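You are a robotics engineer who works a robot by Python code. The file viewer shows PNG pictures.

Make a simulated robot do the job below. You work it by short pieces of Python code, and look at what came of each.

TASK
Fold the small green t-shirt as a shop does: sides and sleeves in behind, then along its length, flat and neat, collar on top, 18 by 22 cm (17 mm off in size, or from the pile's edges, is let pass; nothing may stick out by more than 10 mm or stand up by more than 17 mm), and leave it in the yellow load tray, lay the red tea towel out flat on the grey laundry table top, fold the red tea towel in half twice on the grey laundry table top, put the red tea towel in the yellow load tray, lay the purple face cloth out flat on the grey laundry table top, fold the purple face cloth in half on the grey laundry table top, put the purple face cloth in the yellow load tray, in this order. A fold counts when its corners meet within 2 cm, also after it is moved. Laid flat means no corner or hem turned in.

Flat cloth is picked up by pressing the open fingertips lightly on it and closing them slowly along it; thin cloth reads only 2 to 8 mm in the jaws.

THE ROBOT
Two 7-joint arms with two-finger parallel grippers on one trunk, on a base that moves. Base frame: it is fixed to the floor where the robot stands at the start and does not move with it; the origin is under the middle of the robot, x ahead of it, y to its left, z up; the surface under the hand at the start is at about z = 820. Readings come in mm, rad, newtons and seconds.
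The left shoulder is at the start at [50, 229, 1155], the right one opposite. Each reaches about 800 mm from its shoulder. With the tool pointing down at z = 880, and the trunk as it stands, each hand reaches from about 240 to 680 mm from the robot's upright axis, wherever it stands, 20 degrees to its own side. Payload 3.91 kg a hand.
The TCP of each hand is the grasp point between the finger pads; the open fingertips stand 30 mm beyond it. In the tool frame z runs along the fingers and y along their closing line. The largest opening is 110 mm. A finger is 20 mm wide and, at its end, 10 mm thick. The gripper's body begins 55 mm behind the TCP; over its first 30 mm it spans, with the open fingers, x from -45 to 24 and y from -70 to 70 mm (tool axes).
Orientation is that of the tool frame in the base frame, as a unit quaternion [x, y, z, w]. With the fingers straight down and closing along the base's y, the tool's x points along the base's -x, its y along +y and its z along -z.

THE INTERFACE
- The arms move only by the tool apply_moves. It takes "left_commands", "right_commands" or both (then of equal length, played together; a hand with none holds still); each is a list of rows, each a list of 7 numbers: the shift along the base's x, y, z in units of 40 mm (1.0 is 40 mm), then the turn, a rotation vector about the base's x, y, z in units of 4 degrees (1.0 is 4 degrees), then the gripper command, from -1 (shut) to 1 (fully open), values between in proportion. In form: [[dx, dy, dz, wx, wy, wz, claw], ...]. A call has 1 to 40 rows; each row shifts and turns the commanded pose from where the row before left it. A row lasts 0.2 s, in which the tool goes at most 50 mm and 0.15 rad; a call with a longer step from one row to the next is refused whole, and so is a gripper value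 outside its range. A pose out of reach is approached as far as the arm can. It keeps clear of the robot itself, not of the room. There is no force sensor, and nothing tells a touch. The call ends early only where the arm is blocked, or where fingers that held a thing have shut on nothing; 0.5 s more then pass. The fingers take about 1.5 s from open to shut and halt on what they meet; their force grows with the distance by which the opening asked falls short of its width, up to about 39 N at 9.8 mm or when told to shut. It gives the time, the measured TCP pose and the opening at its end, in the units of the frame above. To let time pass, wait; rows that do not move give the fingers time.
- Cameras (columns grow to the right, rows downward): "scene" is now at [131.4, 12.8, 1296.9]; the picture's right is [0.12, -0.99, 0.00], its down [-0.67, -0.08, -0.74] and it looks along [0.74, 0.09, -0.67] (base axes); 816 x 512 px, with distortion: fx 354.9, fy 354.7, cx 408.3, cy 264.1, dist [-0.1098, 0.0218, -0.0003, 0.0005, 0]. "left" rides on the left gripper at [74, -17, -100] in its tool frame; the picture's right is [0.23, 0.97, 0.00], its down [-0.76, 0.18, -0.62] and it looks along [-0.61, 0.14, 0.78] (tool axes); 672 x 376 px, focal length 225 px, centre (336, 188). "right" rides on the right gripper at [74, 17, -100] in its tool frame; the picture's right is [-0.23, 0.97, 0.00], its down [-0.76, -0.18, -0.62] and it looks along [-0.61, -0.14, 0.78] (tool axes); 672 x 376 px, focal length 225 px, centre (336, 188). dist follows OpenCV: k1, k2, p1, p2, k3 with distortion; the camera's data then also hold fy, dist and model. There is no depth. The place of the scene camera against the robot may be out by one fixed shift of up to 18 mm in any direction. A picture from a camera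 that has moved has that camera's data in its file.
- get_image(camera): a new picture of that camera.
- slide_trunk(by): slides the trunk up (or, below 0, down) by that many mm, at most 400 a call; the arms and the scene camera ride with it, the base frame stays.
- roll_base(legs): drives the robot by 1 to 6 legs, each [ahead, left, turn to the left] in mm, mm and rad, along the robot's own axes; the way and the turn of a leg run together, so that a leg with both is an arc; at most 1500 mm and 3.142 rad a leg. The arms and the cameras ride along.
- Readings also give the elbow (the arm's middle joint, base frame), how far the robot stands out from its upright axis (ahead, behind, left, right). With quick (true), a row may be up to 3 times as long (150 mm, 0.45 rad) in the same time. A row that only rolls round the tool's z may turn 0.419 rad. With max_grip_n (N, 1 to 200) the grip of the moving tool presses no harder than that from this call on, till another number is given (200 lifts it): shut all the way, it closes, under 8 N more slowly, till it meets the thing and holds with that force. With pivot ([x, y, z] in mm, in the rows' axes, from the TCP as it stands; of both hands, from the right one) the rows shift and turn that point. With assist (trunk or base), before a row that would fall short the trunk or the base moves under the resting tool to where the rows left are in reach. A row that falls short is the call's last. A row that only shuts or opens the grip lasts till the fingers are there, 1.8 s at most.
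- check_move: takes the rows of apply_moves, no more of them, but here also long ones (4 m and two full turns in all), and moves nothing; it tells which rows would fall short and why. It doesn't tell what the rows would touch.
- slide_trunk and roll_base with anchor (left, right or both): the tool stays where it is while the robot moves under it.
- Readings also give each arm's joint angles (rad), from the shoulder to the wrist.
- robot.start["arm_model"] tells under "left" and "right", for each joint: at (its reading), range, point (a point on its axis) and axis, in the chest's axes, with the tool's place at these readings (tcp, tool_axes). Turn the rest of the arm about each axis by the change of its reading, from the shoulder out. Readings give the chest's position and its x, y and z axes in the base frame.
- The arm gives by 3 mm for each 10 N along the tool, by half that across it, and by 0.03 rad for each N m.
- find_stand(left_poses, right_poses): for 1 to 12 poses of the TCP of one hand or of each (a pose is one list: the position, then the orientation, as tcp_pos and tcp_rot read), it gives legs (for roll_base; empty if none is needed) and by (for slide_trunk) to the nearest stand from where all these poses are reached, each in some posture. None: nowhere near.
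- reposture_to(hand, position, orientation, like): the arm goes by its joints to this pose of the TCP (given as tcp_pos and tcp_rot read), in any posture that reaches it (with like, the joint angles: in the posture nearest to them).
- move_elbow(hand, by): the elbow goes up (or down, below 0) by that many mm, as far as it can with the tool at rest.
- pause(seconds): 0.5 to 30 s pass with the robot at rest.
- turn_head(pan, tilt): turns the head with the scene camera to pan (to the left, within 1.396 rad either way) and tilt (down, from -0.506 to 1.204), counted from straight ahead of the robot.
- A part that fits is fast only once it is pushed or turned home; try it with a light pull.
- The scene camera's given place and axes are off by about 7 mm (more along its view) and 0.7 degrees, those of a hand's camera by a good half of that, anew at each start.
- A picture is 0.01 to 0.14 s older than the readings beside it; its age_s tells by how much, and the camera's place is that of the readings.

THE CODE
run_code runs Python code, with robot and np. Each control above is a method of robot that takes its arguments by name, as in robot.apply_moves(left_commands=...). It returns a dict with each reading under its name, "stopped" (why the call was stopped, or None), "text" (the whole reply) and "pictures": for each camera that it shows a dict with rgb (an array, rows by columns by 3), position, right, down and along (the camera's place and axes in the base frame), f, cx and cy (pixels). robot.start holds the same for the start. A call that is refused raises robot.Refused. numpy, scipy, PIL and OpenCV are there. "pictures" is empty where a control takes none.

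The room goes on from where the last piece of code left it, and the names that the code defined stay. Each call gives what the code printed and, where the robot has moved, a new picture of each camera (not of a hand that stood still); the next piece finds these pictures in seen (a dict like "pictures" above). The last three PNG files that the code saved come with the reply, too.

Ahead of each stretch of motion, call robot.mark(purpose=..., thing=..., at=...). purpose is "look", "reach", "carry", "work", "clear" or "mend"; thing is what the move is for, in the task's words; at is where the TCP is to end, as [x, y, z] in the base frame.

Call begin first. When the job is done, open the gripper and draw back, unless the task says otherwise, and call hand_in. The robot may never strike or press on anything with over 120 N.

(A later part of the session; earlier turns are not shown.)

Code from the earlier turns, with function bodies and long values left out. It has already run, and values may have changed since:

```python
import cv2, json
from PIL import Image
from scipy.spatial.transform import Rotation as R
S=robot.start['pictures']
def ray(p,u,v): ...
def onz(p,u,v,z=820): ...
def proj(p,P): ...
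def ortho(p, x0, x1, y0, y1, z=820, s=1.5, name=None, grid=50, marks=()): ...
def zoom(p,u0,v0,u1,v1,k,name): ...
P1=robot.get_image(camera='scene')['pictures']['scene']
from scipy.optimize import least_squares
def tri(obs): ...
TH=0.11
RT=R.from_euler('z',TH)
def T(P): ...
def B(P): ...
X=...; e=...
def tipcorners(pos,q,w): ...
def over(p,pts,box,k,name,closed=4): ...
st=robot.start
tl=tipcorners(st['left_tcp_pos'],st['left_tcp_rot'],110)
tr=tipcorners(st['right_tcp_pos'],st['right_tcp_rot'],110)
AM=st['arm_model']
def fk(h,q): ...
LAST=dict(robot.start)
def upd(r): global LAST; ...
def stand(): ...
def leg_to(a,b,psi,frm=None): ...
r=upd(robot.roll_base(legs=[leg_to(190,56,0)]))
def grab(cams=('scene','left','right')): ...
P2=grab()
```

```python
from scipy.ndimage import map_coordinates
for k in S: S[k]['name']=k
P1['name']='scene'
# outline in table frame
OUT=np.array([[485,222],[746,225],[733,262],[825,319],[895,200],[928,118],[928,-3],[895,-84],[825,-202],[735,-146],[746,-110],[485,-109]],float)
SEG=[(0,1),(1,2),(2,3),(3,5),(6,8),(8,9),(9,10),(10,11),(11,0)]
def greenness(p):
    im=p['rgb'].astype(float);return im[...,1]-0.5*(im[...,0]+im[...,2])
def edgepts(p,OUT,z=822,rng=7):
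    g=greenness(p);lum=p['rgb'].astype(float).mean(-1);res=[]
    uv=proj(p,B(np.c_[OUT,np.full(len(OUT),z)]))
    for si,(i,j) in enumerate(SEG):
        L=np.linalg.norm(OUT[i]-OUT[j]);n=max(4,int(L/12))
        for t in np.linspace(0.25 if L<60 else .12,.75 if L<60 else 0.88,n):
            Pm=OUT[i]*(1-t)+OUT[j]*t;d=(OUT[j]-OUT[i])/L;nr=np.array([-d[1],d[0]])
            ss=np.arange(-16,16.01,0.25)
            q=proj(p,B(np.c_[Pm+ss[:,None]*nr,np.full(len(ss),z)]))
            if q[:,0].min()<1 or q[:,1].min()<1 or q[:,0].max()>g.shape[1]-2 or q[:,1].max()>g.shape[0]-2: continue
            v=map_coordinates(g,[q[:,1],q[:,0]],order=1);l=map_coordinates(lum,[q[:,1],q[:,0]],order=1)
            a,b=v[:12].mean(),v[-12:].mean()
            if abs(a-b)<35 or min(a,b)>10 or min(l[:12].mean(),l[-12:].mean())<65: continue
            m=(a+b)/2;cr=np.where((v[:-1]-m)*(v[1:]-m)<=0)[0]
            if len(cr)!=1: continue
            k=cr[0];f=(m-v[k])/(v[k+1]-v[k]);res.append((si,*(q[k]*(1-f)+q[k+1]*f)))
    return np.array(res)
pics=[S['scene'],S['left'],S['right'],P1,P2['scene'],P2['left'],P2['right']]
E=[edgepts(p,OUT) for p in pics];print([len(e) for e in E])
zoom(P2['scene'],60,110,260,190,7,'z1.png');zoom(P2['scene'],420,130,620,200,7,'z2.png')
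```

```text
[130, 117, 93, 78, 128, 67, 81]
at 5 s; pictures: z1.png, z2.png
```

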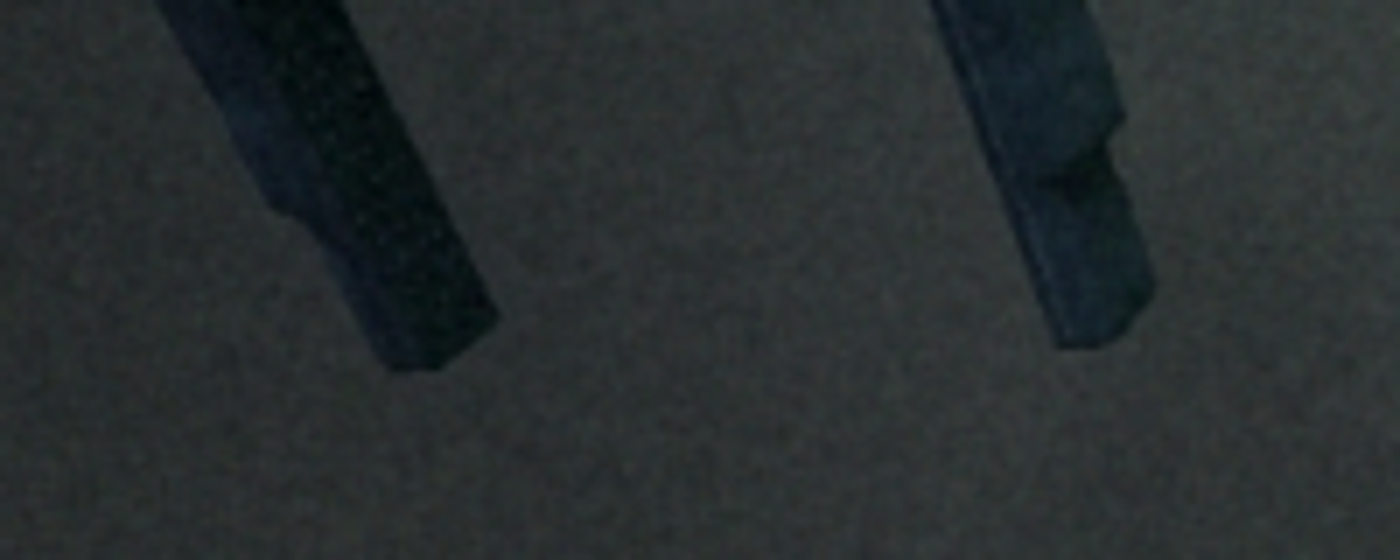

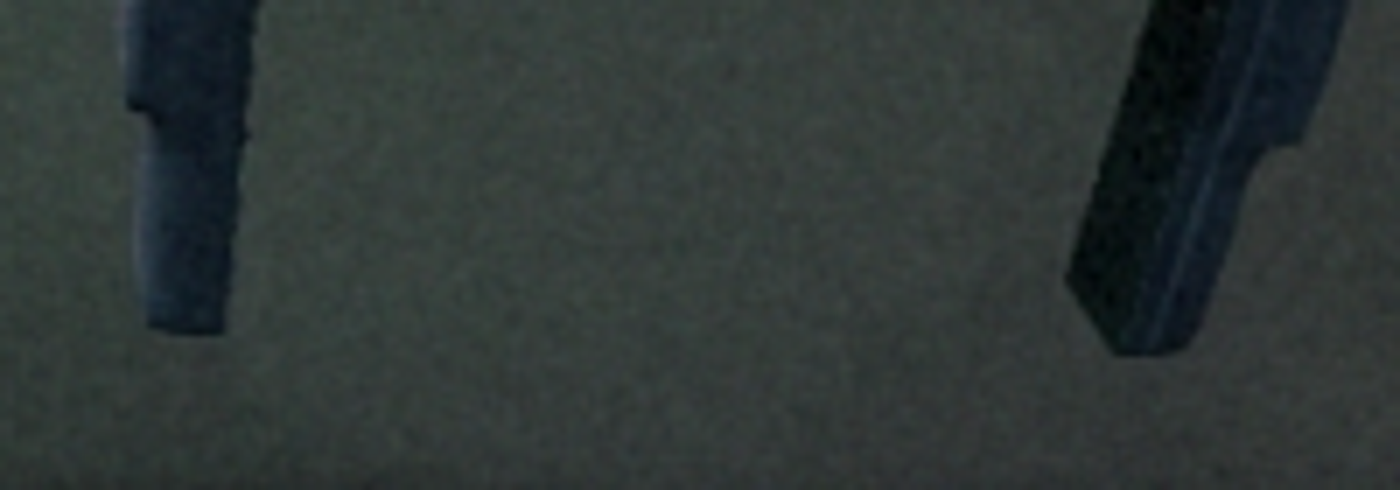

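```python
def corr(p,d,shift=None):
    q=dict(p);Rc=np.stack([p['right'],p['down'],p['along']],1)
    U,_,Vt=np.linalg.svd(Rc);Rc=U@Vt
    q['position']=np.array(p['position'])+Rc@d[:3]+(0 if shift is None else shift)
    Rn=Rc@R.from_rotvec(d[3:6]/1000).as_matrix()
    q['right'],q['down'],q['along']=Rn.T;return q
def rays(p,uv):
    uv=np.array(uv,float).reshape(-1,2)
    if 'dist' in p:
        K=np.array([[p['f'],0,p['cx']],[0,p['fy'],p['cy']],[0,0,1.]])
        xy=cv2.undistortPointsIter(uv[:,None,:],K,np.array(p['dist'],float),None,None,(3,30,1e-9))[:,0]
    else: xy=(uv-[p['cx'],p['cy']])/p['f']
    return xy[:,:1]*p['right']+xy[:,1:]*p['down']+p['along']
def onzs(p,uv,z):
    d=rays(p,uv);return p['position']+d*((z-p['position'][2])/d[:,2])[:,None]
def tp(st,h,x,y,z=30): return np.array(st[h+'_tcp_pos'])+R.from_quat(st[h+'_tcp_rot']).apply([x,y,z])
FH={'left':[((-10,-55),(247.1,132.1)),((10,-55),(247.7,158.5)),((-10,55),(420.5,168.7)),((10,55),(408.9,190.5))],
    'right':[((-10,-55),(246.9,160.1)),((10,-55),(258.5,181.9)),((-10,55),(423.5,123.5)),((10,55),(423.3,150.9))]}
FS=[('left',(10,55),(122.1,162.5)),('left',(-10,55),(130.9,155.1)),('left',(10,-55),(210.6,159.4)),('right',(10,55),(451.5,177.4)),('right',(10,-55),(579.1,180.4)),('right',(-10,-55),(571.5,169.6))]
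def unpack(x):
    return dict(scene=x[0:6],left=x[6:12],right=x[12:18]),x[18:21],dict(left=x[21:27],right=x[27:33]),x[33],x[34:58].reshape(12,2),x[58:61]
def resid(x):
    D,sh,HE,z,O,odo=unpack(x);r=[]
    for k,(p,e) in enumerate(zip(pics,E)):
        n=p['name'];hd=0 if k<4 else 0.11
        Rh=R.from_euler('z',hd)
        q=corr(p,D[n]+(np.r_[0,0,0,HE[n][3:]] if n!='scene' else 0),Rh.apply(sh) if n=='scene' else Rh.apply(HE[n][:3]))
        W=onzs(q,e[:,1:],z);dist=np.linalg.norm(W-q['position'],axis=1)
        if k>=4: W=W+np.r_[odo[:2],0]+np.cross([0,0,odo[2]/1000],W-[185,78,0])
        W=T(W)[:,:2];sg=np.array(SEG)[e[:,0].astype(int)]
        d=O[sg[:,1]]-O[sg[:,0]];d/=np.linalg.norm(d,axis=1)[:,None]
        w=W-O[sg[:,0]];r.append((w[:,0]*d[:,1]-w[:,1]*d[:,0])/(dist/p['f']*1.3))
    for h in FH:
        q=corr(S[h],D[h])
        for (a,b),uv in FH[h]: r.append((proj(q,tp(robot.start,h,a,b))[0]-uv)/0.8)
    q=corr(P2['scene'],D['scene'],RT.apply(sh))
    for h,(a,b),uv in FS: r.append((proj(q,tp(P2['scene']['st'],h,a,b)+RT.apply(HE[h][:3]))[0]-uv)/0.7)
    r+= [D['scene']/[4,4,7,8,8,8],D['left']/[3,3,4,5,5,5],D['right']/[3,3,4,5,5,5],sh/7,HE['left']/[2,2,2,4,4,4],HE['right']/[2,2,2,4,4,4],[(z-822)/5],(O-OUT).ravel()/30,odo/[1.5,1.5,1.5]]
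    return np.concatenate([np.ravel(a) for a in r])
x0=np.r_[np.zeros(33),822,OUT.ravel(),0,0,0]
sol=least_squares(resid,x0,loss='soft_l1')
np.set_printoptions(precision=1,suppress=True,linewidth=160)
D,SH,HE,z,O,odo=unpack(sol.x);print(D,SH,HE,z,odo);print(O);print(np.sqrt(np.mean(sol.fun**2)))
C=np.linalg.inv(sol.jac.T@sol.jac);print(np.sqrt(np.diag(C))[:34])
n=sum(len(e) for e in E);print(sol.fun[n:n+28])
```

```text
{'scene': array([ 2.5,  1.8, -0.1,  4.5, -5.2, -5.3]), 'left': array([ 2. , -7.8,  0.3, -2.4,  0.6, -0.7]), 'right': array([ 0.9, -1.2,  4.7, -1.1,  1.3,  2.2])} [-4.9 -1.7 -2.6] {'left': array([-0.1, -0.8, -0.2, -2. , -1.9, -0.7]), 'right': array([ 0.5,  1.2,  0.7, -1.1,  5.2,  2. ])} 820.5472687769408 [-0.8 -0.2 -0.1]
[[ 479.4  222.7]
 [ 741.   224.9]
 [ 724.7  262.3]
 [ 823.3  325. ]
 [ 895.   200. ]
 [ 926.4  117.2]
 [ 924.4   -1.3]
 [ 895.   -84. ]
 [ 827.  -206.2]
 [ 728.  -145.7]
 [ 742.4 -107.6]
 [ 482.  -109.5]]
3.4111666326001076
[1.8 3.1 3.5 2.  2.6 2.6 0.8 2.7 1.3 4.4 3.9 3.8 0.9 1.9 1.7 3.9 4.5 4.1 2.5 2.6 4.6 1.7 1.8 1.5 4.  3.5 3.5 1.8 1.9 1.6 3.6 4.1 3.9 2.5]
[  0.9  36.8  -0.3 -30.9 -19.6  28.2  10.4 -27.2  19.   28.4 -12.  -28.7  -0.5  34.4   0.  -37.    0.    0.3   1.6  -0.6  -0.5   0.1   1.5   1.8  -0.8  -0.3
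  -1.   -0.9]
at 5 s; pictures: none, as the robot has not moved
```

```python
FH={h:[((-a,b),uv) for (a,b),uv in v] for h,v in FH.items()}
sol=least_squares(resid,x0,loss='soft_l1')
D,SH,HE,z,O,odo=unpack(sol.x);print(D,SH,HE,z,odo);print(O);print(np.sqrt(np.mean(sol.fun**2)))
C=np.linalg.inv(sol.jac.T@sol.jac);print(np.sqrt(np.diag(C))[:34])
n=sum(len(e) for e in E);print(sol.fun[n:n+28])
```

```text
{'scene': array([ 2.2,  1.9, -0.1,  4.5, -5.8, -6.2]), 'left': array([ 1.1, -7.3,  3.1, -2.5, -0.7, -2. ]), 'right': array([ 1.4, -1.8,  6.6, -1.7,  3.1,  0.9])} [-2.7 -1.7 -3.6] {'left': array([-0.7, -1.6, -0.1, -2.5,  1.3, -0. ]), 'right': array([ 1.1,  2.3,  0.7, -2.5,  3. ,  2.2])} 820.1548911954134 [-1.1 -0.5 -0.1]
[[ 480.7  222.4]
 [ 741.8  224.8]
 [ 725.6  262.2]
 [ 823.8  324.7]
 [ 895.   200. ]
 [ 927.1  117.5]
 [ 924.7   -1.4]
 [ 895.   -84. ]
 [ 828.3 -205.2]
 [ 729.4 -144.8]
 [ 743.6 -106.8]
 [ 483.7 -109. ]]
0.3756631988535865
[1.8 3.2 3.6 2.  2.5 2.5 0.7 0.8 0.7 4.4 3.6 3.4 0.8 0.8 0.8 4.2 4.5 3.6 2.5 2.9 4.7 1.8 2.2 1.5 3.7 3.1 3.3 1.9 2.4 1.5 3.6 3.5 3.7 2.5]
[ 0.4 -0.6  0.2  2.  -0.1 -1.3 -1.7  0.2 -0.6 -1.   1.8  1.9 -0.2 -2.6 -0.3  0.7 -1.   0.2  0.7 -0.7 -0.7  0.1  0.8  1.6 -0.3 -0.3 -0.5 -1.1]
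at 5 s; pictures: none, as the robot has not moved
```

```python
from scipy.spatial.transform import Slerp
from scipy.interpolate import PchipInterpolator
CAL={k:v.copy() for k,v in D.items()};SHIFT=SH.copy()
def tcam(p,name=None):
    """corrected camera, in the TABLE frame"""
    n=name or p['name']
    hd=(p['st'] if 'st' in p else LAST)['robot x, y, heading'][2]
    q=corr(p,CAL[n],R.from_euler('z',hd).apply(SHIFT) if n=='scene' else None)
    for k in('position','right','down','along'): q[k]=T(q[k])
    return q
def look(cams=('scene','left','right')):
    return {k:tcam(v) for k,v in grab(cams).items()}
Q0=R.from_quat([0,1,0,0])
def ori(yaw=0,pitch=0,roll=0):
    # table frame; pitch>0 fingers point ahead, roll>0 fingers point left; yaw about z last
    return R.from_euler('z',yaw,degrees=True)*R.from_euler('x',roll,degrees=True)*R.from_euler('y',-pitch,degrees=True)*Q0
def meas(h):
    Rr=RT.inv()*R.from_quat(LAST[h+'_tcp_rot']);return T(LAST[h+'_tcp_pos'])+Rr.apply([0,0,30]),Rr
CMD={}
def sync(hs=('left','right')):
    for h in hs:
        p,Rr=meas(h);CMD[h]=[p,Rr,CMD[h][2] if h in CMD else 110.]
sync()
def rows_from(h,path,start=None):
    p0,R0,w0=start or CMD[h];rows=[]
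    for p,Rr,w in path:
        t0=p0-R0.apply([0,0,30]);t1=np.array(p)-Rr.apply([0,0,30])
        rows.append([*map(float,B(t1-t0)/40),*map(float,B((Rr*R0.inv()).as_rotvec())/np.radians(4)),float(np.clip(w/55-1,-1,1))]);p0,R0=np.array(p,float),Rr
    return rows
def ease(n,k=0.6):
    t=np.arange(1,n+1)/n;return (1-k)*t+k*(3*t*t-2*t**3)
def spline(h,keys,n,ts=None,start=None,k=0.6):
    """keys: list of (tip pos, R, width); smooth path through them in n rows"""
    ks=[tuple(start or CMD[h])]+list(keys)
    P=np.array([np.array(a[0],float) for a in ks])
    if ts is None:
        d=np.linalg.norm(np.diff(P,axis=0),axis=1)+np.array([250*(ks[i+1][1]*ks[i][1].inv()).magnitude() for i in range(len(ks)-1)])*0.5+1e-3
        ts=np.r_[0,np.cumsum(d)]/d.sum()
    else: ts=np.r_[0,ts]
    s=np.clip(ease(n,k),0,1)
    pp=PchipInterpolator(ts,P)(s) if len(ks)>2 else P[0]+s[:,None]*(P[1]-P[0])
    rr=Slerp(ts,R.concatenate([a[1] for a in ks]))(np.clip(s,0,ts[-1]));ww=np.interp(s,ts,[a[2] for a in ks])
    return [(pp[i],rr[i],ww[i]) for i in range(n)]
def hold(h,n,w=None,start=None):
    p,Rr,w0=start or CMD[h];return [(p,Rr,w0 if w is None else w)]*n
def show():
    for h in('left','right'):
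        p,Rr=meas(h);print(h,'tip',p.round(1),'err',(p-CMD[h][0]).round(1),'rot err %.1f'%np.degrees((Rr*CMD[h][1].inv()).magnitude()),'w',LAST[h+'_grip_width'],'elbow',T(LAST[h+'_elbow']).round(),'q',np.round(LAST[h+'_joint angles'],2).tolist())
    print('t',LAST['t'],'stand',np.round(stand(),3).tolist(),'chest z',LAST['chest position'][2])
def chk(L=None,Rp=None):
    kw={}
    if L is not None: kw['left_commands']=rows_from('left',L)
    if Rp is not None: kw['right_commands']=rows_from('right',Rp)
    r=robot.check_move(**kw);print(r['text']);return r
def go(L=None,Rp=None,quiet=False,**kw):
    if L is not None: kw['left_commands']=rows_from('left',L)
    if Rp is not None: kw['right_commands']=rows_from('right',Rp)
    r=upd(robot.apply_moves(**kw))
    if L is not None: CMD['left']=[np.array(L[-1][0],float),L[-1][1],L[-1][2]]
    if Rp is not None: CMD['right']=[np.array(Rp[-1][0],float),Rp[-1][1],Rp[-1][2]]
    if r.get('stopped'): print(r['text'])
    if not quiet: show()
    return r
def mark(purpose,thing,tip,Rr=None):
    Rr=Rr or ori();robot.mark(purpose=purpose,thing=thing,at=[float(v) for v in B(np.array(tip,float)-Rr.apply([0,0,30]))])
def SF(u,v,z): return np.array([482.2+u-0.008*v,56.7+v+0.008*u,z])
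Lk=[(SF(338,233,850),ori(0,10),34),(SF(338,218,820),ori(0,10),34),(SF(338,91,930),ori(0,14,5),34),(SF(338,-30,835),ori(0,20,10),34)]
Rk=[(SF(16,141,850),ori(0,0),30),(SF(16,128,820),ori(0,0),30),(SF(16,91,855),ori(0,0,22),30),(SF(16,58,835),ori(0,0,45),30)]
r=chk(Lk,Rk)
Rk2=[(SF(338,-233,850),ori(0,10),34),(SF(338,-218,820),ori(0,10),34),(SF(338,-91,930),ori(0,14,-5),34),(SF(338,30,835),ori(0,20,-10),34)]
Lk2=[(SF(16,-141,850),ori(0,0),30),(SF(16,-128,820),ori(0,0),30),(SF(16,-91,855),ori(0,0,-22),30),(SF(16,-58,835),ori(0,0,-45),30)]
r=chk(Lk2,Rk2)
```

```text
every row is in reach
every row is in reach
at 5 s; pictures: scene
```

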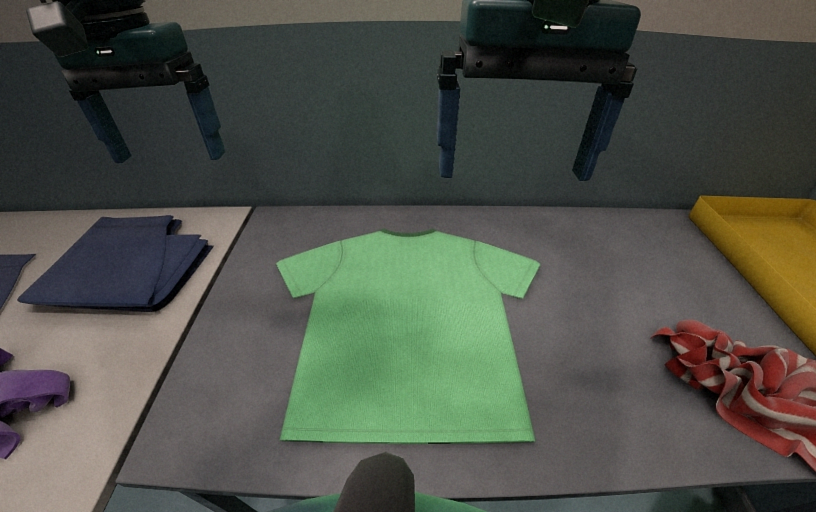

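```python
for pit,rol in((20,20),(25,25),(25,30),(30,30)):
    Lk=[(SF(338,233,850),ori(0,5),34),(SF(338,218,820),ori(0,5),34),(SF(338,91,930),ori(0,12,10),34),(SF(338,-30,835),ori(0,pit,rol),34)]
    print(pit,rol,end=' ');chk(Lk,Rk)
mark('reach','small green t-shirt',SF(338,233,820))
L=spline('left',[(SF(338,233,845),ori(0,5),34)],14)
Rp=spline('right',[(SF(30,120,920),ori(0,0),40),(SF(16,143,845),ori(0,0),30)],14)
go(L,Rp)
V=look()
ortho(V['left'],740,900,220,380,s=5,grid=20,name='o1.png');ortho(V['right'],430,590,120,280,s=5,grid=20,name='o2.png')
```

```text
20 20 left hand would fall short: row 4 (row 4: joint 2 at its end (1 is at the shoulder); short by 8.0 mm and 0.017 rad; the last pose is in reach with the trunk moved by -50.0 mm; with assist the robot looks for a place from which the rows are in reach)
25 25 every row is in reach
25 30 left hand would fall short: row 4 (row 4: joint 2 at its end (1 is at the shoulder); short by 19.0 mm and 0.052 rad; no clear posture reaches the last pose from here; it does with the base 100.0 mm ahead and 0.0 to the left; it does with the tool turned by [0.052, -0.454, -0.262] rad about the base axes; with assist the robot looks for a place from which the rows are in reach)
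30 30 every row is in reach
left tip [818.6 292.6 845.2] err [0.3 0.2 0.2] rot err 0.1 w 33.6 elbow [ 532.  398. 1153.] q [1.59, 0.43, -2.0, 0.92, -1.33, 1.17, -2.68]
right tip [496.9 199.8 845.4] err [-0.2 -0.   0.4] rot err 0.3 w 30.2 elbow [ 533.  -69. 1193.] q [1.73, -0.28, -1.98, 1.57, -1.4, 1.12, -1.36]
t 8.4 stand [192.997, 56.756, -0.004] chest z 1154.8
at 8 s; pictures: scene, right, left, o1.png, o2.png
```

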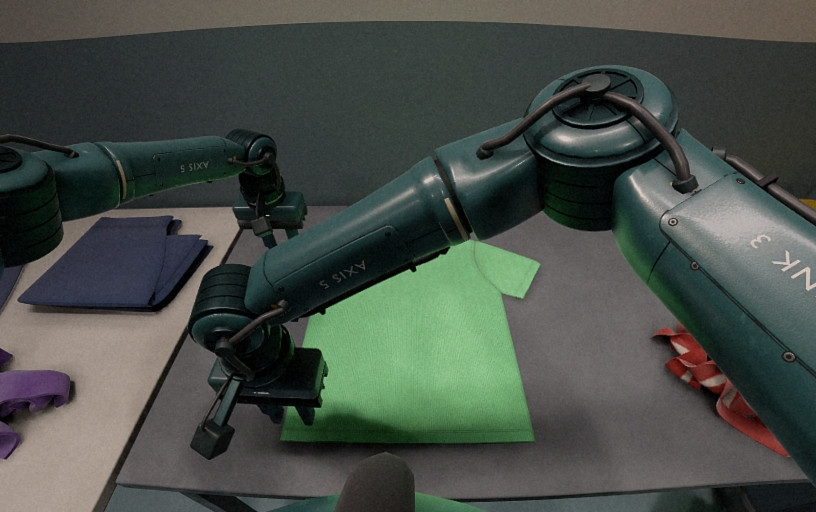

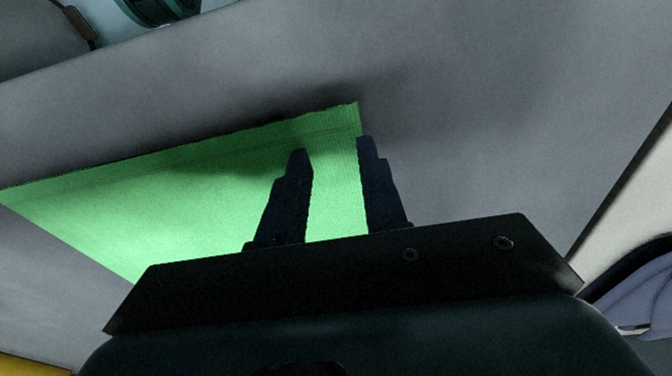

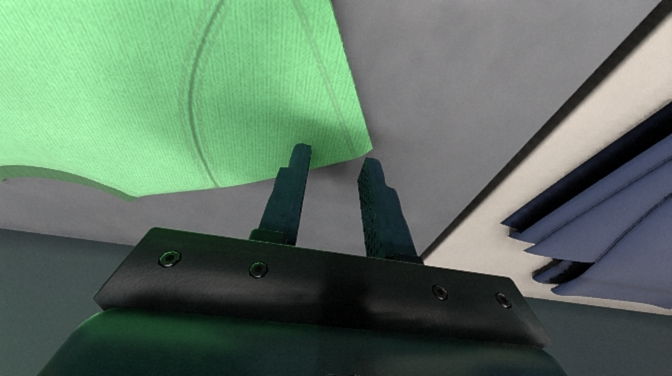

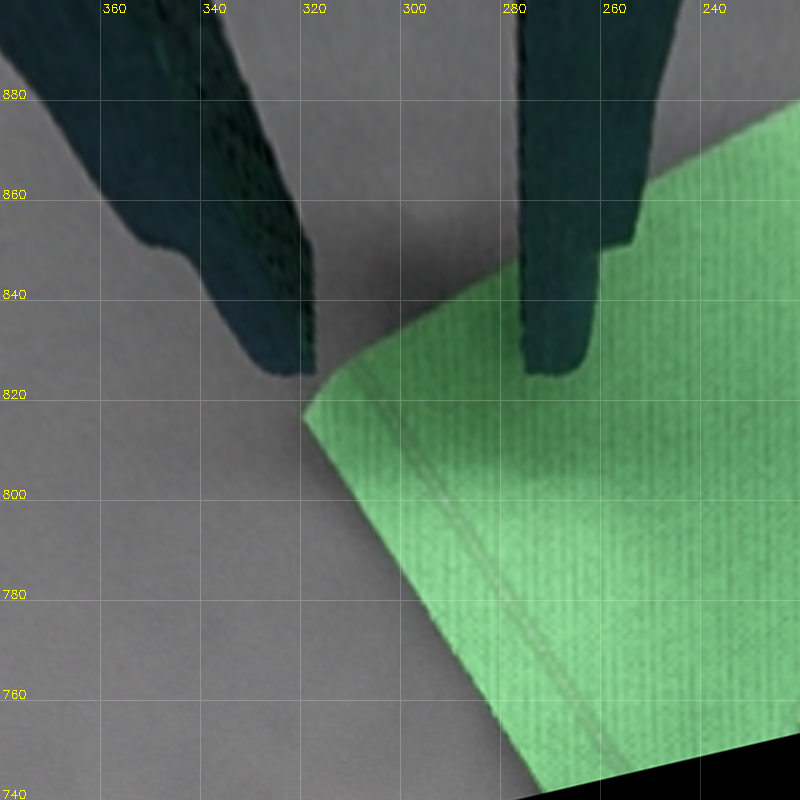

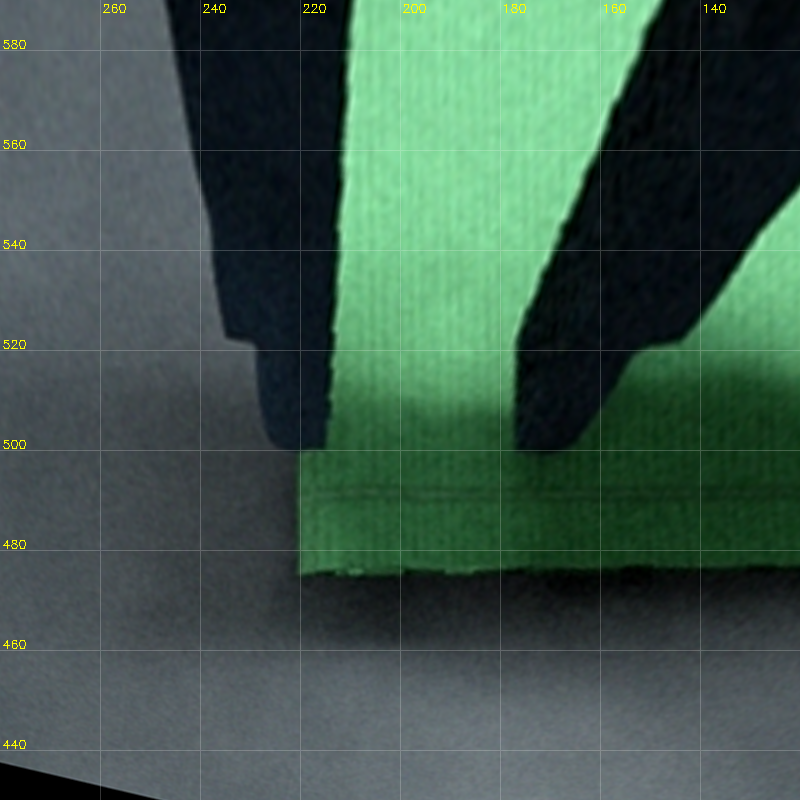

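```python
def zoomg(p,u0,v0,u1,v1,k,name,g=0.6):
    im=np.array(Image.fromarray(p['rgb'][v0:v1,u0:u1]).resize(((u1-u0)*k,(v1-v0)*k),Image.BICUBIC))
    Image.fromarray((255*(im/255.)**g).astype(np.uint8)).save(name)
zoomg(V['right'],0,0,260,110,5,'z1.png')
for z in(0,100,200,300,500,600): print(z,onz(V['right'],150,27,z),onz(V['right'],200,12,z),onz(V['right'],112,0,z))
V0=V
```

```text
0 [ 331.1 -428.4    0. ] [ 334.4 -233.1    0. ] [ 240.3 -497.3    0. ]
100 [ 340.9 -361.7  100. ] [ 343.8 -186.6  100. ] [ 259.5 -423.5  100. ]
200 [ 350.7 -295.   200. ] [ 353.3 -140.   200. ] [ 278.6 -349.6  200. ]
300 [ 360.5 -228.3  300. ] [362.7 -93.4 300. ] [ 297.8 -275.8  300. ]
500 [380.  -94.8 500. ] [381.6  -0.3 500. ] [ 336.1 -128.2  500. ]
600 [389.8 -28.1 600. ] [391.1  46.2 600. ] [355.3 -54.3 600. ]
at 8 s; pictures: z1.png
```

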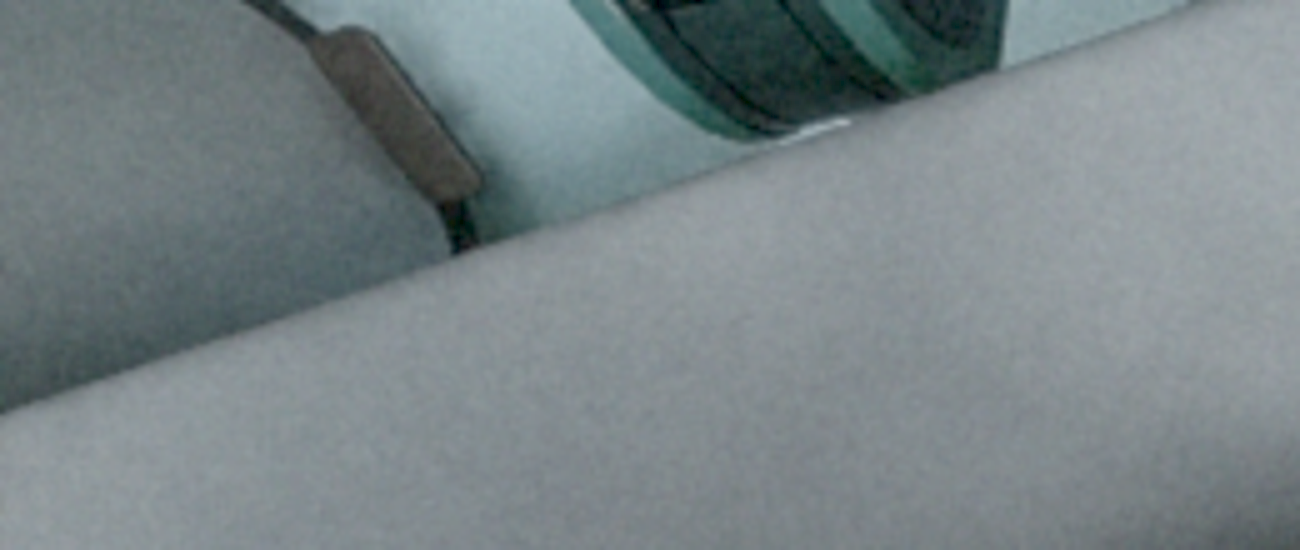

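```python
L=spline('left',[(np.array([817,289.5,819.5]),ori(0,5),34)],5)
Rp=spline('right',[(np.array([490,197,819]),ori(0,0),30)],5)
go(L,Rp)
V=look()
ortho(V['left'],740,900,220,380,s=5,grid=20,name='o1.png');ortho(V['right'],430,590,120,280,s=5,grid=20,name='o2.png')
```

```text
left tip [817.4 290.1 821.9] err [0.4 0.6 2.4] rot err 0.1 w 33.6 elbow [ 534.  392. 1142.] q [1.56, 0.4, -2.03, 0.89, -1.32, 1.13, -2.69]
right tip [490.5 197.2 822.5] err [0.5 0.2 3.5] rot err 0.4 w 30.2 elbow [ 536.  -70. 1171.] q [1.66, -0.27, -2.0, 1.58, -1.49, 1.12, -1.32]
t 9.7 stand [192.997, 56.756, -0.004] chest z 1154.8
at 10 s; pictures: scene, right, left, o1.png, o2.png
```

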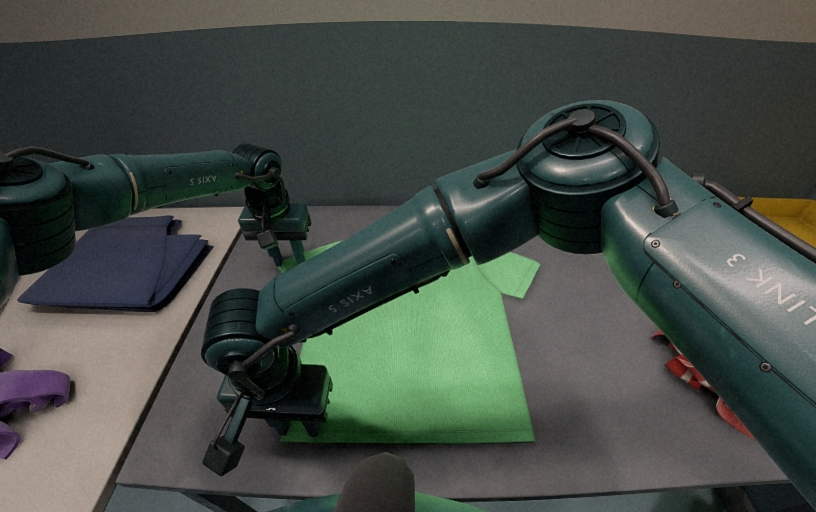

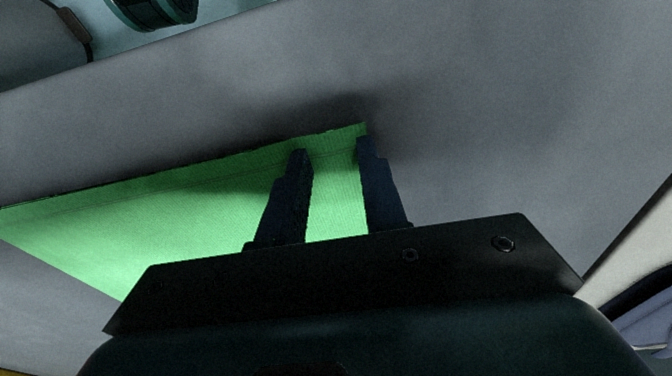

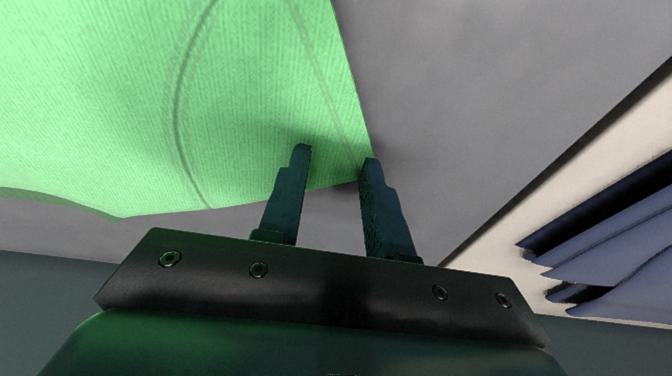

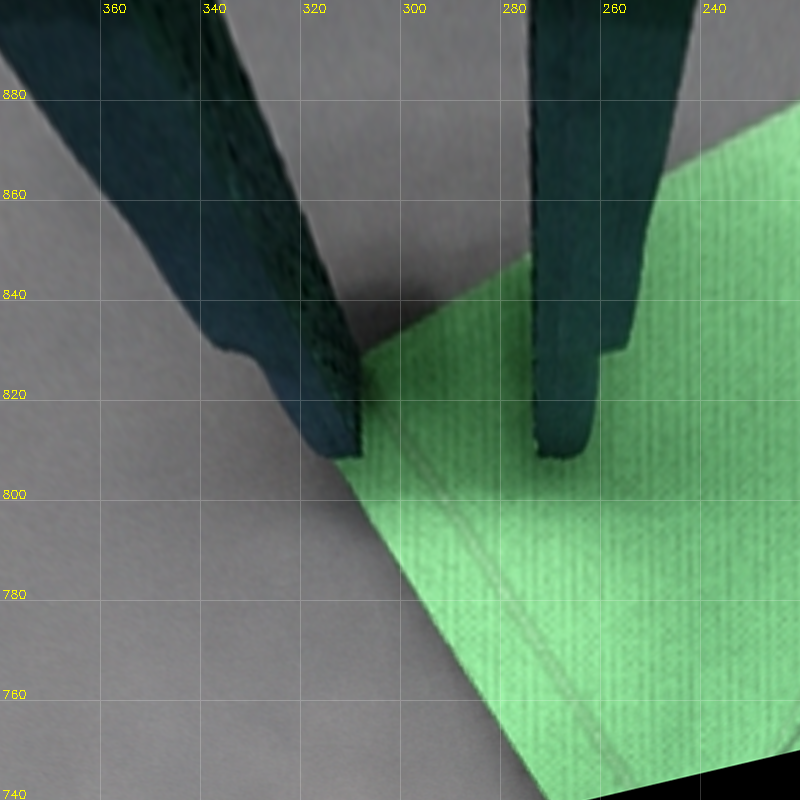

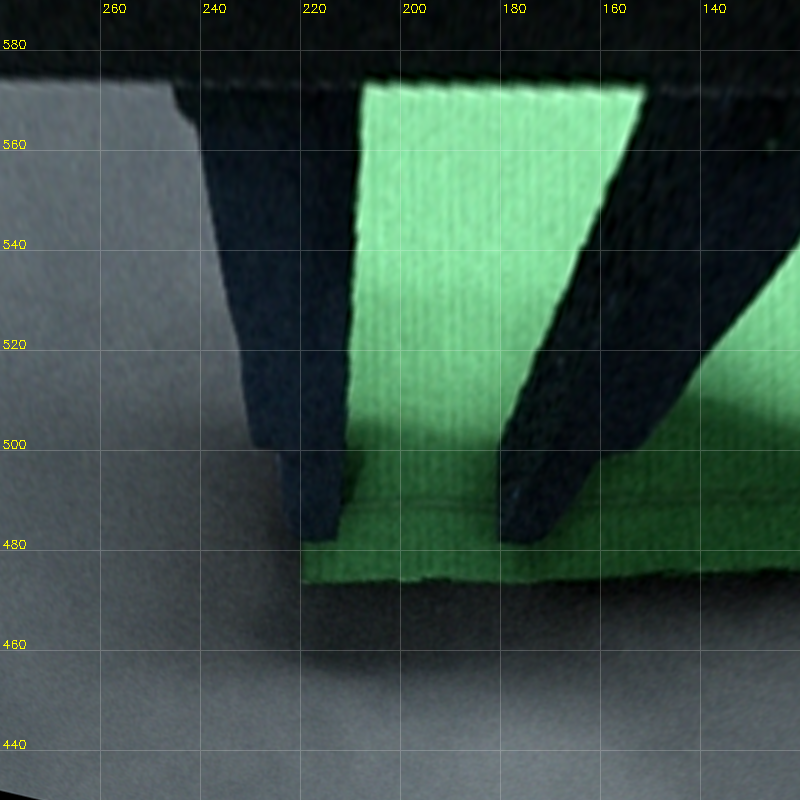

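```python
def pinch(h,dirv,n,wend=6,dz=0,frac=1.0):
    """close; the finger on the dirv side stays still"""
    p,Rr,w0=CMD[h];dirv=np.array(dirv,float);ws=list(np.linspace(w0,13,n-2)[1:])+[0,0,0];out=[]
    for w in ws:
        out.append((p+frac*dirv*(w0-max(w,wend))/2+[0,0,dz],Rr,w))
    return out
mark('work','small green t-shirt',[817,276,820])
L=pinch('left',[0,-1,0],8);Rp=pinch('right',[0,-1,0],8,dz=1)
print([round(a[2],1) for a in L],[round(a[2],1) for a in Rp])
go(L,Rp)
V=look()
zoomg(V['left'],230,60,440,260,5,'z1.png',0.8);zoomg(V['right'],230,60,440,260,5,'z2.png',0.6)
```

```text
[np.float64(29.8), np.float64(25.6), np.float64(21.4), np.float64(17.2), np.float64(13.0), 0, 0, 0] [np.float64(26.6), np.float64(23.2), np.float64(19.8), np.float64(16.4), np.float64(13.0), 0, 0, 0]
left tip [817.7 276.2 822. ] err [0.7 0.7 2.5] rot err 0.2 w 4.8 elbow [ 537.  385. 1142.] q [1.56, 0.38, -2.03, 0.9, -1.32, 1.13, -2.66]
right tip [489.6 185.5 822.4] err [-0.4  0.5  2.4] rot err 0.3 w 4.8 elbow [ 539.  -81. 1174.] q [1.66, -0.24, -2.0, 1.63, -1.5, 1.11, -1.31]
t 11.4 stand [192.997, 56.756, -0.004] chest z 1154.5
at 11 s; pictures: scene, right, left, z1.png, z2.png
```

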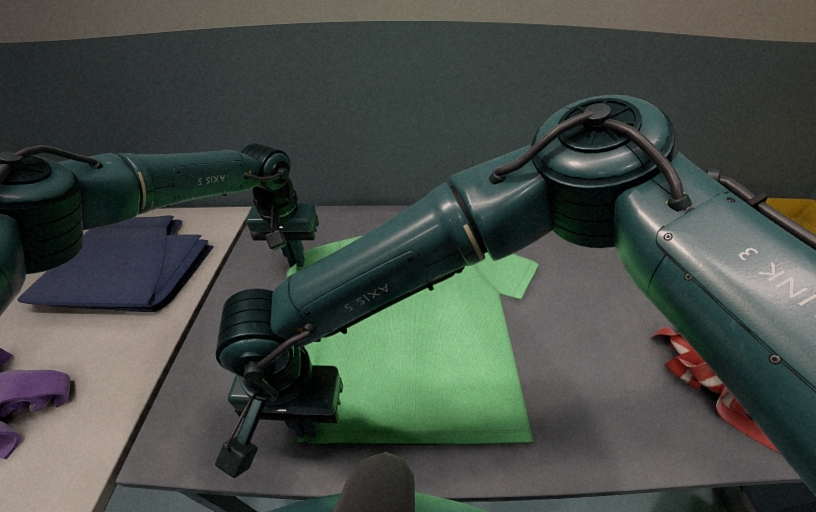

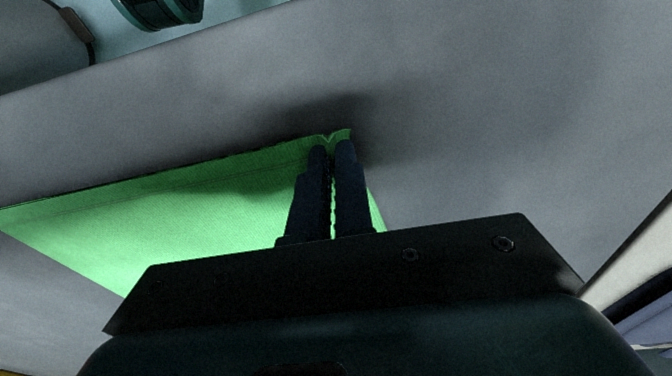

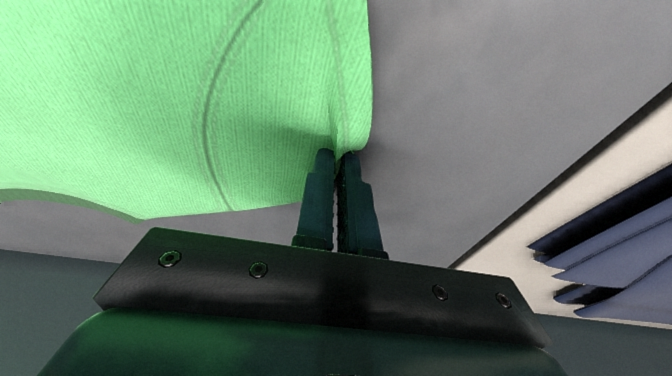

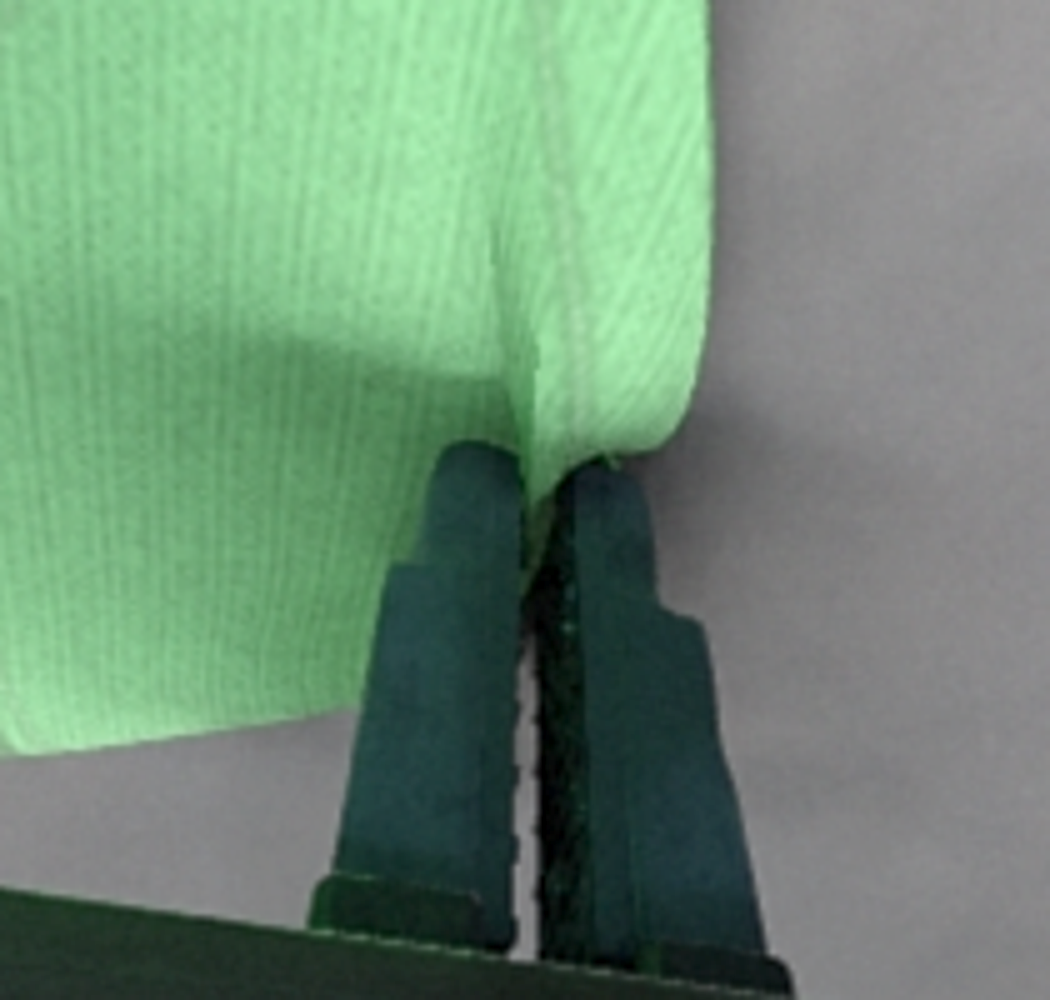

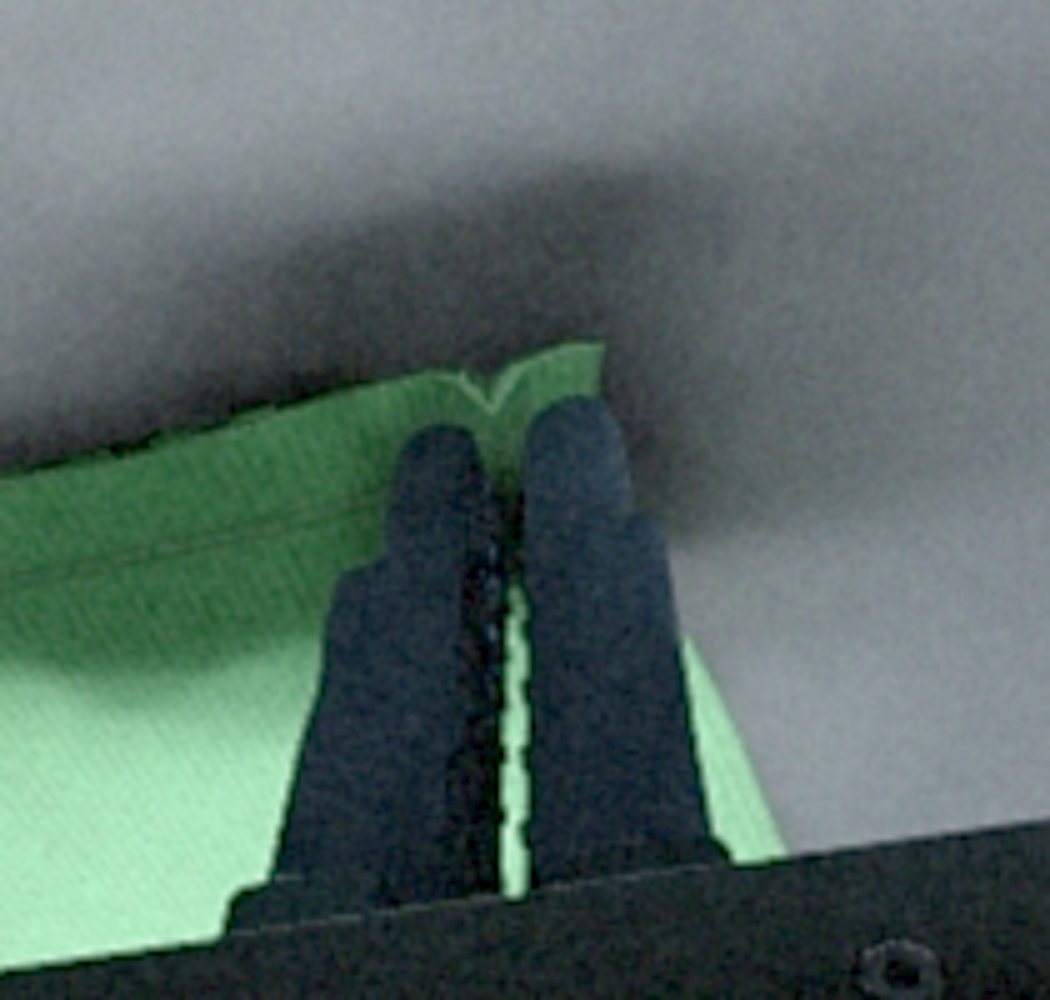

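```python
def orthoT(p,x0,x1,y0,y1,z=820,s=2,name=None,grid=20,polys=(),g=1.0,lab=2):
    im=ortho(p,x0,x1,y0,y1,z=z,s=s,grid=0)
    if g!=1: im=(255*(im/255.)**g).astype(np.uint8)
    ov=im.copy()
    xs=np.arange(np.ceil(x0/grid)*grid,x1,grid);ys=np.arange(np.ceil(y0/grid)*grid,y1,grid)
    for x in xs: r=int(round((x1-x)*s));cv2.line(ov,(0,r),(im.shape[1],r),(255,255,255),1)
    for y in ys: c=int(round((y1-y)*s));cv2.line(ov,(c,0),(c,im.shape[0]),(255,255,255),1)
    im=cv2.addWeighted(im,0.85,ov,0.15,0)
    for x in xs:
        if round(x/grid)%lab==0: cv2.putText(im,str(int(x)),(2,int(round((x1-x)*s))+4),0,0.42,(255,255,0),1)
    for y in ys:
        if round(y/grid)%lab==0: cv2.putText(im,str(int(y)),(int(round((y1-y)*s))-12,12),0,0.42,(255,255,0),1)
    for P in polys:
        P=np.array(P,float);cv2.polylines(im,[np.c_[(y1-P[:,1])*s,(x1-P[:,0])*s].round().astype(np.int32)],len(P)>2,(255,0,255),1)
    if name: Image.fromarray(im).save(name)
    return im
O2=O[[0,1,2,3,5,6,8,9,10,11]]
orthoT(V['scene'],420,980,-260,380,name='o1.png',polys=[O2])
orthoT(V['left'],640,980,-260,380,name='o2.png',polys=[O2])
orthoT(V['right'],420,700,-260,380,name='o3.png',polys=[O2])
```

```text
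at 11 s; pictures: o1.png, o2.png, o3.png
```

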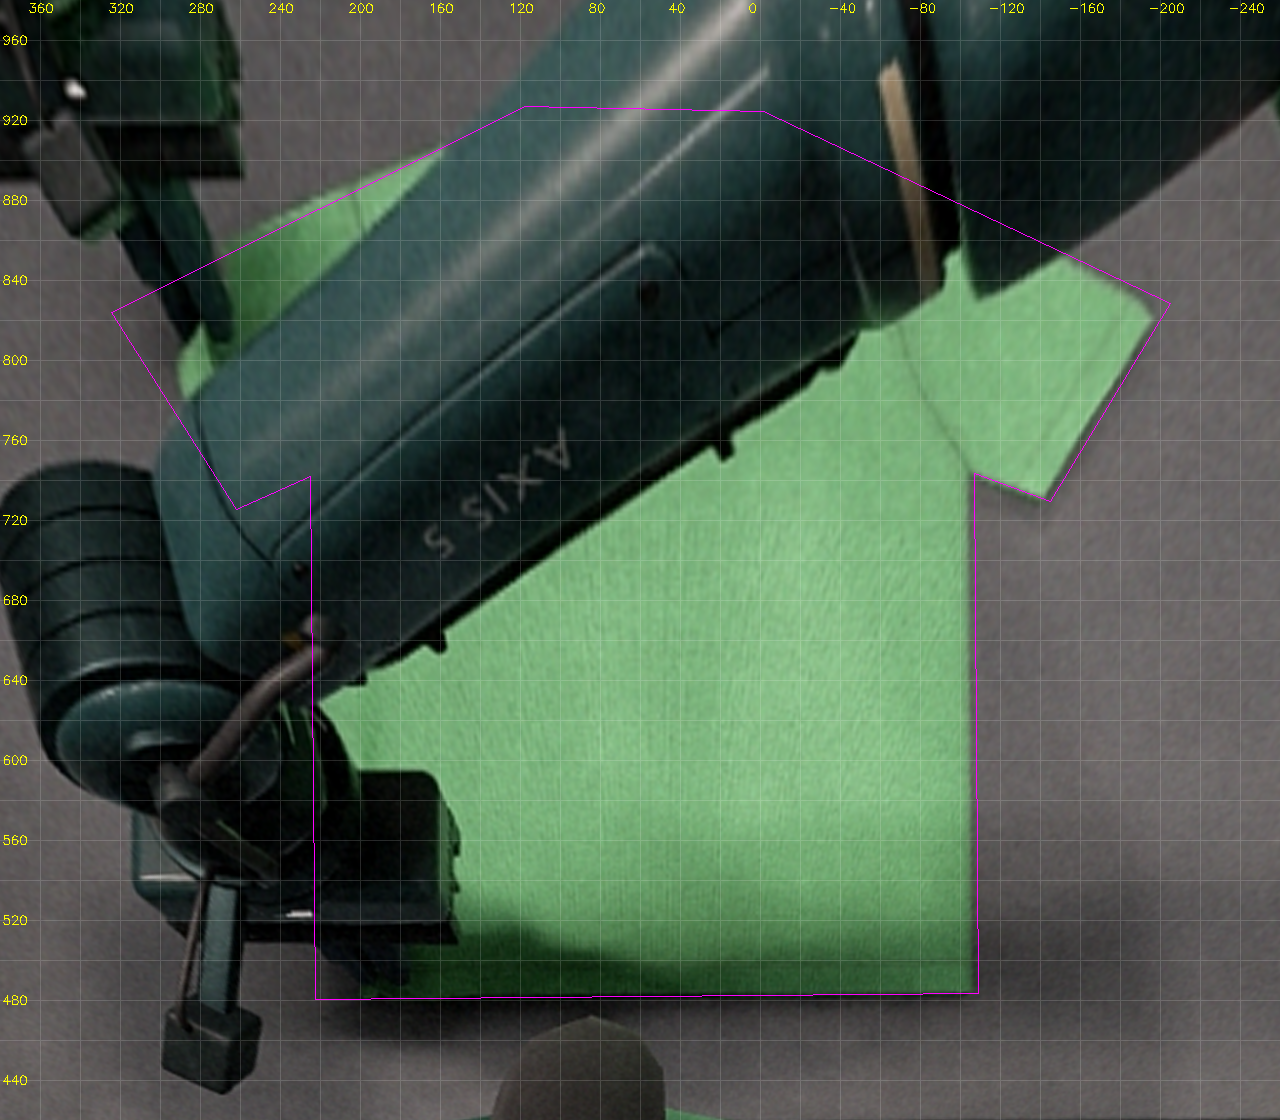

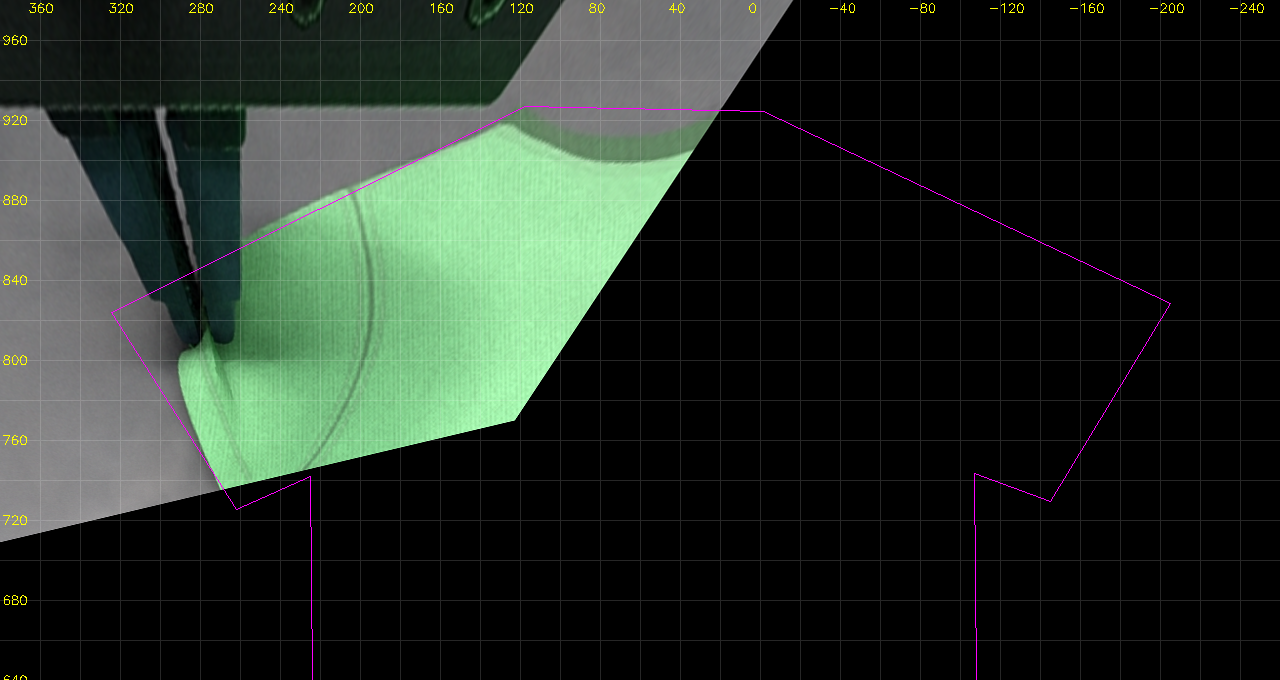

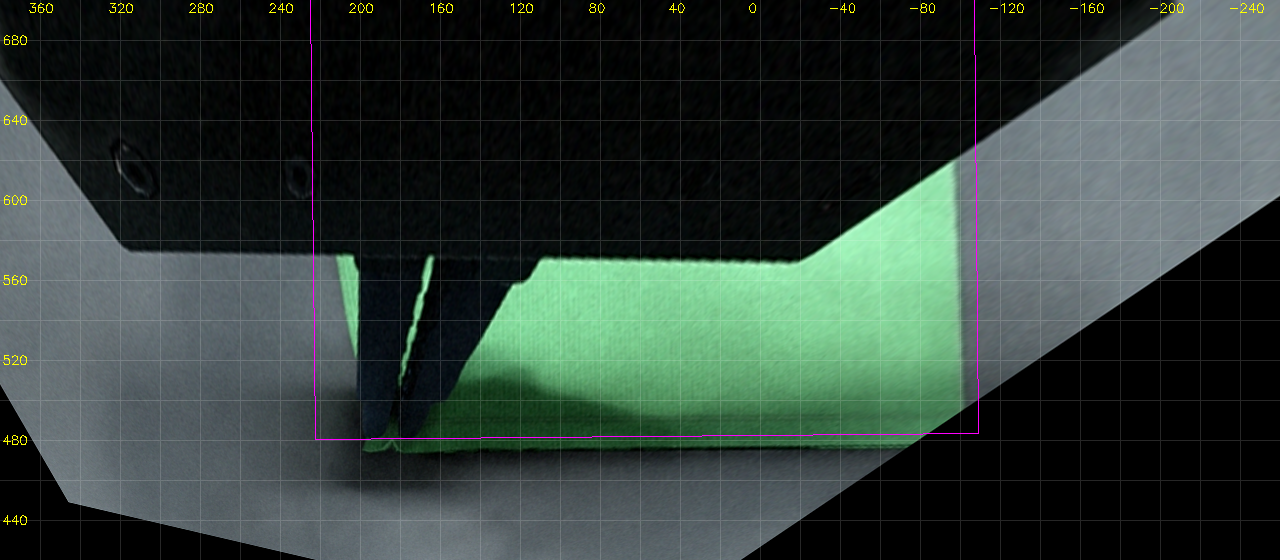

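```python
def arc(h,pend,height,oris,n,k=0.6,w=None,th0=0,th1=np.pi,p0=None,pw=1.0):
    ps,R0,w0=CMD[h];p0=np.array(ps if p0 is None else p0,float);pend=np.array(pend,float);out=[]
    sl=Slerp(np.linspace(0,1,len(oris)+1),R.concatenate([R0]+list(oris)))
    for s in ease(n,k):
        th=th0+(th1-th0)*s;f=(1-np.cos(th))/2
        out.append((p0+(pend-p0)*f+[0,0,height*abs(np.sin(th))**pw],sl(min(s,1)),w0 if w is None else w))
    return out
L=arc('left',[819,37,833],100,[ori(0,12,8),ori(0,24,20)],18)
Rp=arc('right',[490,117,835],30,[ori(0,0,22),ori(0,0,45)],18)
r=chk(L,Rp)
if 'every row' in r['text']:
    mark('work','small green t-shirt',[819,37,833],ori(0,24,20))
    go(L,Rp)
    V=look()
    orthoT(V['scene'],420,980,-260,380,name='o1.png',polys=[O2+[0,3]])
    orthoT(V['left'],640,980,-160,280,s=3,name='o2.png',polys=[O2+[0,3]])
    orthoT(V['right'],420,700,-160,280,s=3,name='o3.png',polys=[O2+[0,3]])
```

```text
every row is in reach
left tip [818.8  36.4 833.8] err [-0.2 -0.6  0.8] rot err 0.3 w 3.1 elbow [ 528.  169. 1117.] q [1.47, -0.33, -2.11, 0.56, -1.74, 1.24, -2.17]
right tip [489.9 116.6 835.6] err [-0.1 -0.4  0.6] rot err 0.3 w 4.6 elbow [ 516. -312. 1112.] q [1.45, 0.53, -2.06, 2.15, -2.28, 0.42, -1.18]
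t 15.5 stand [192.898, 56.767, -0.004] chest z 1154.9
at 16 s; pictures: scene, right, left, o1.png, o2.png, o3.png
```

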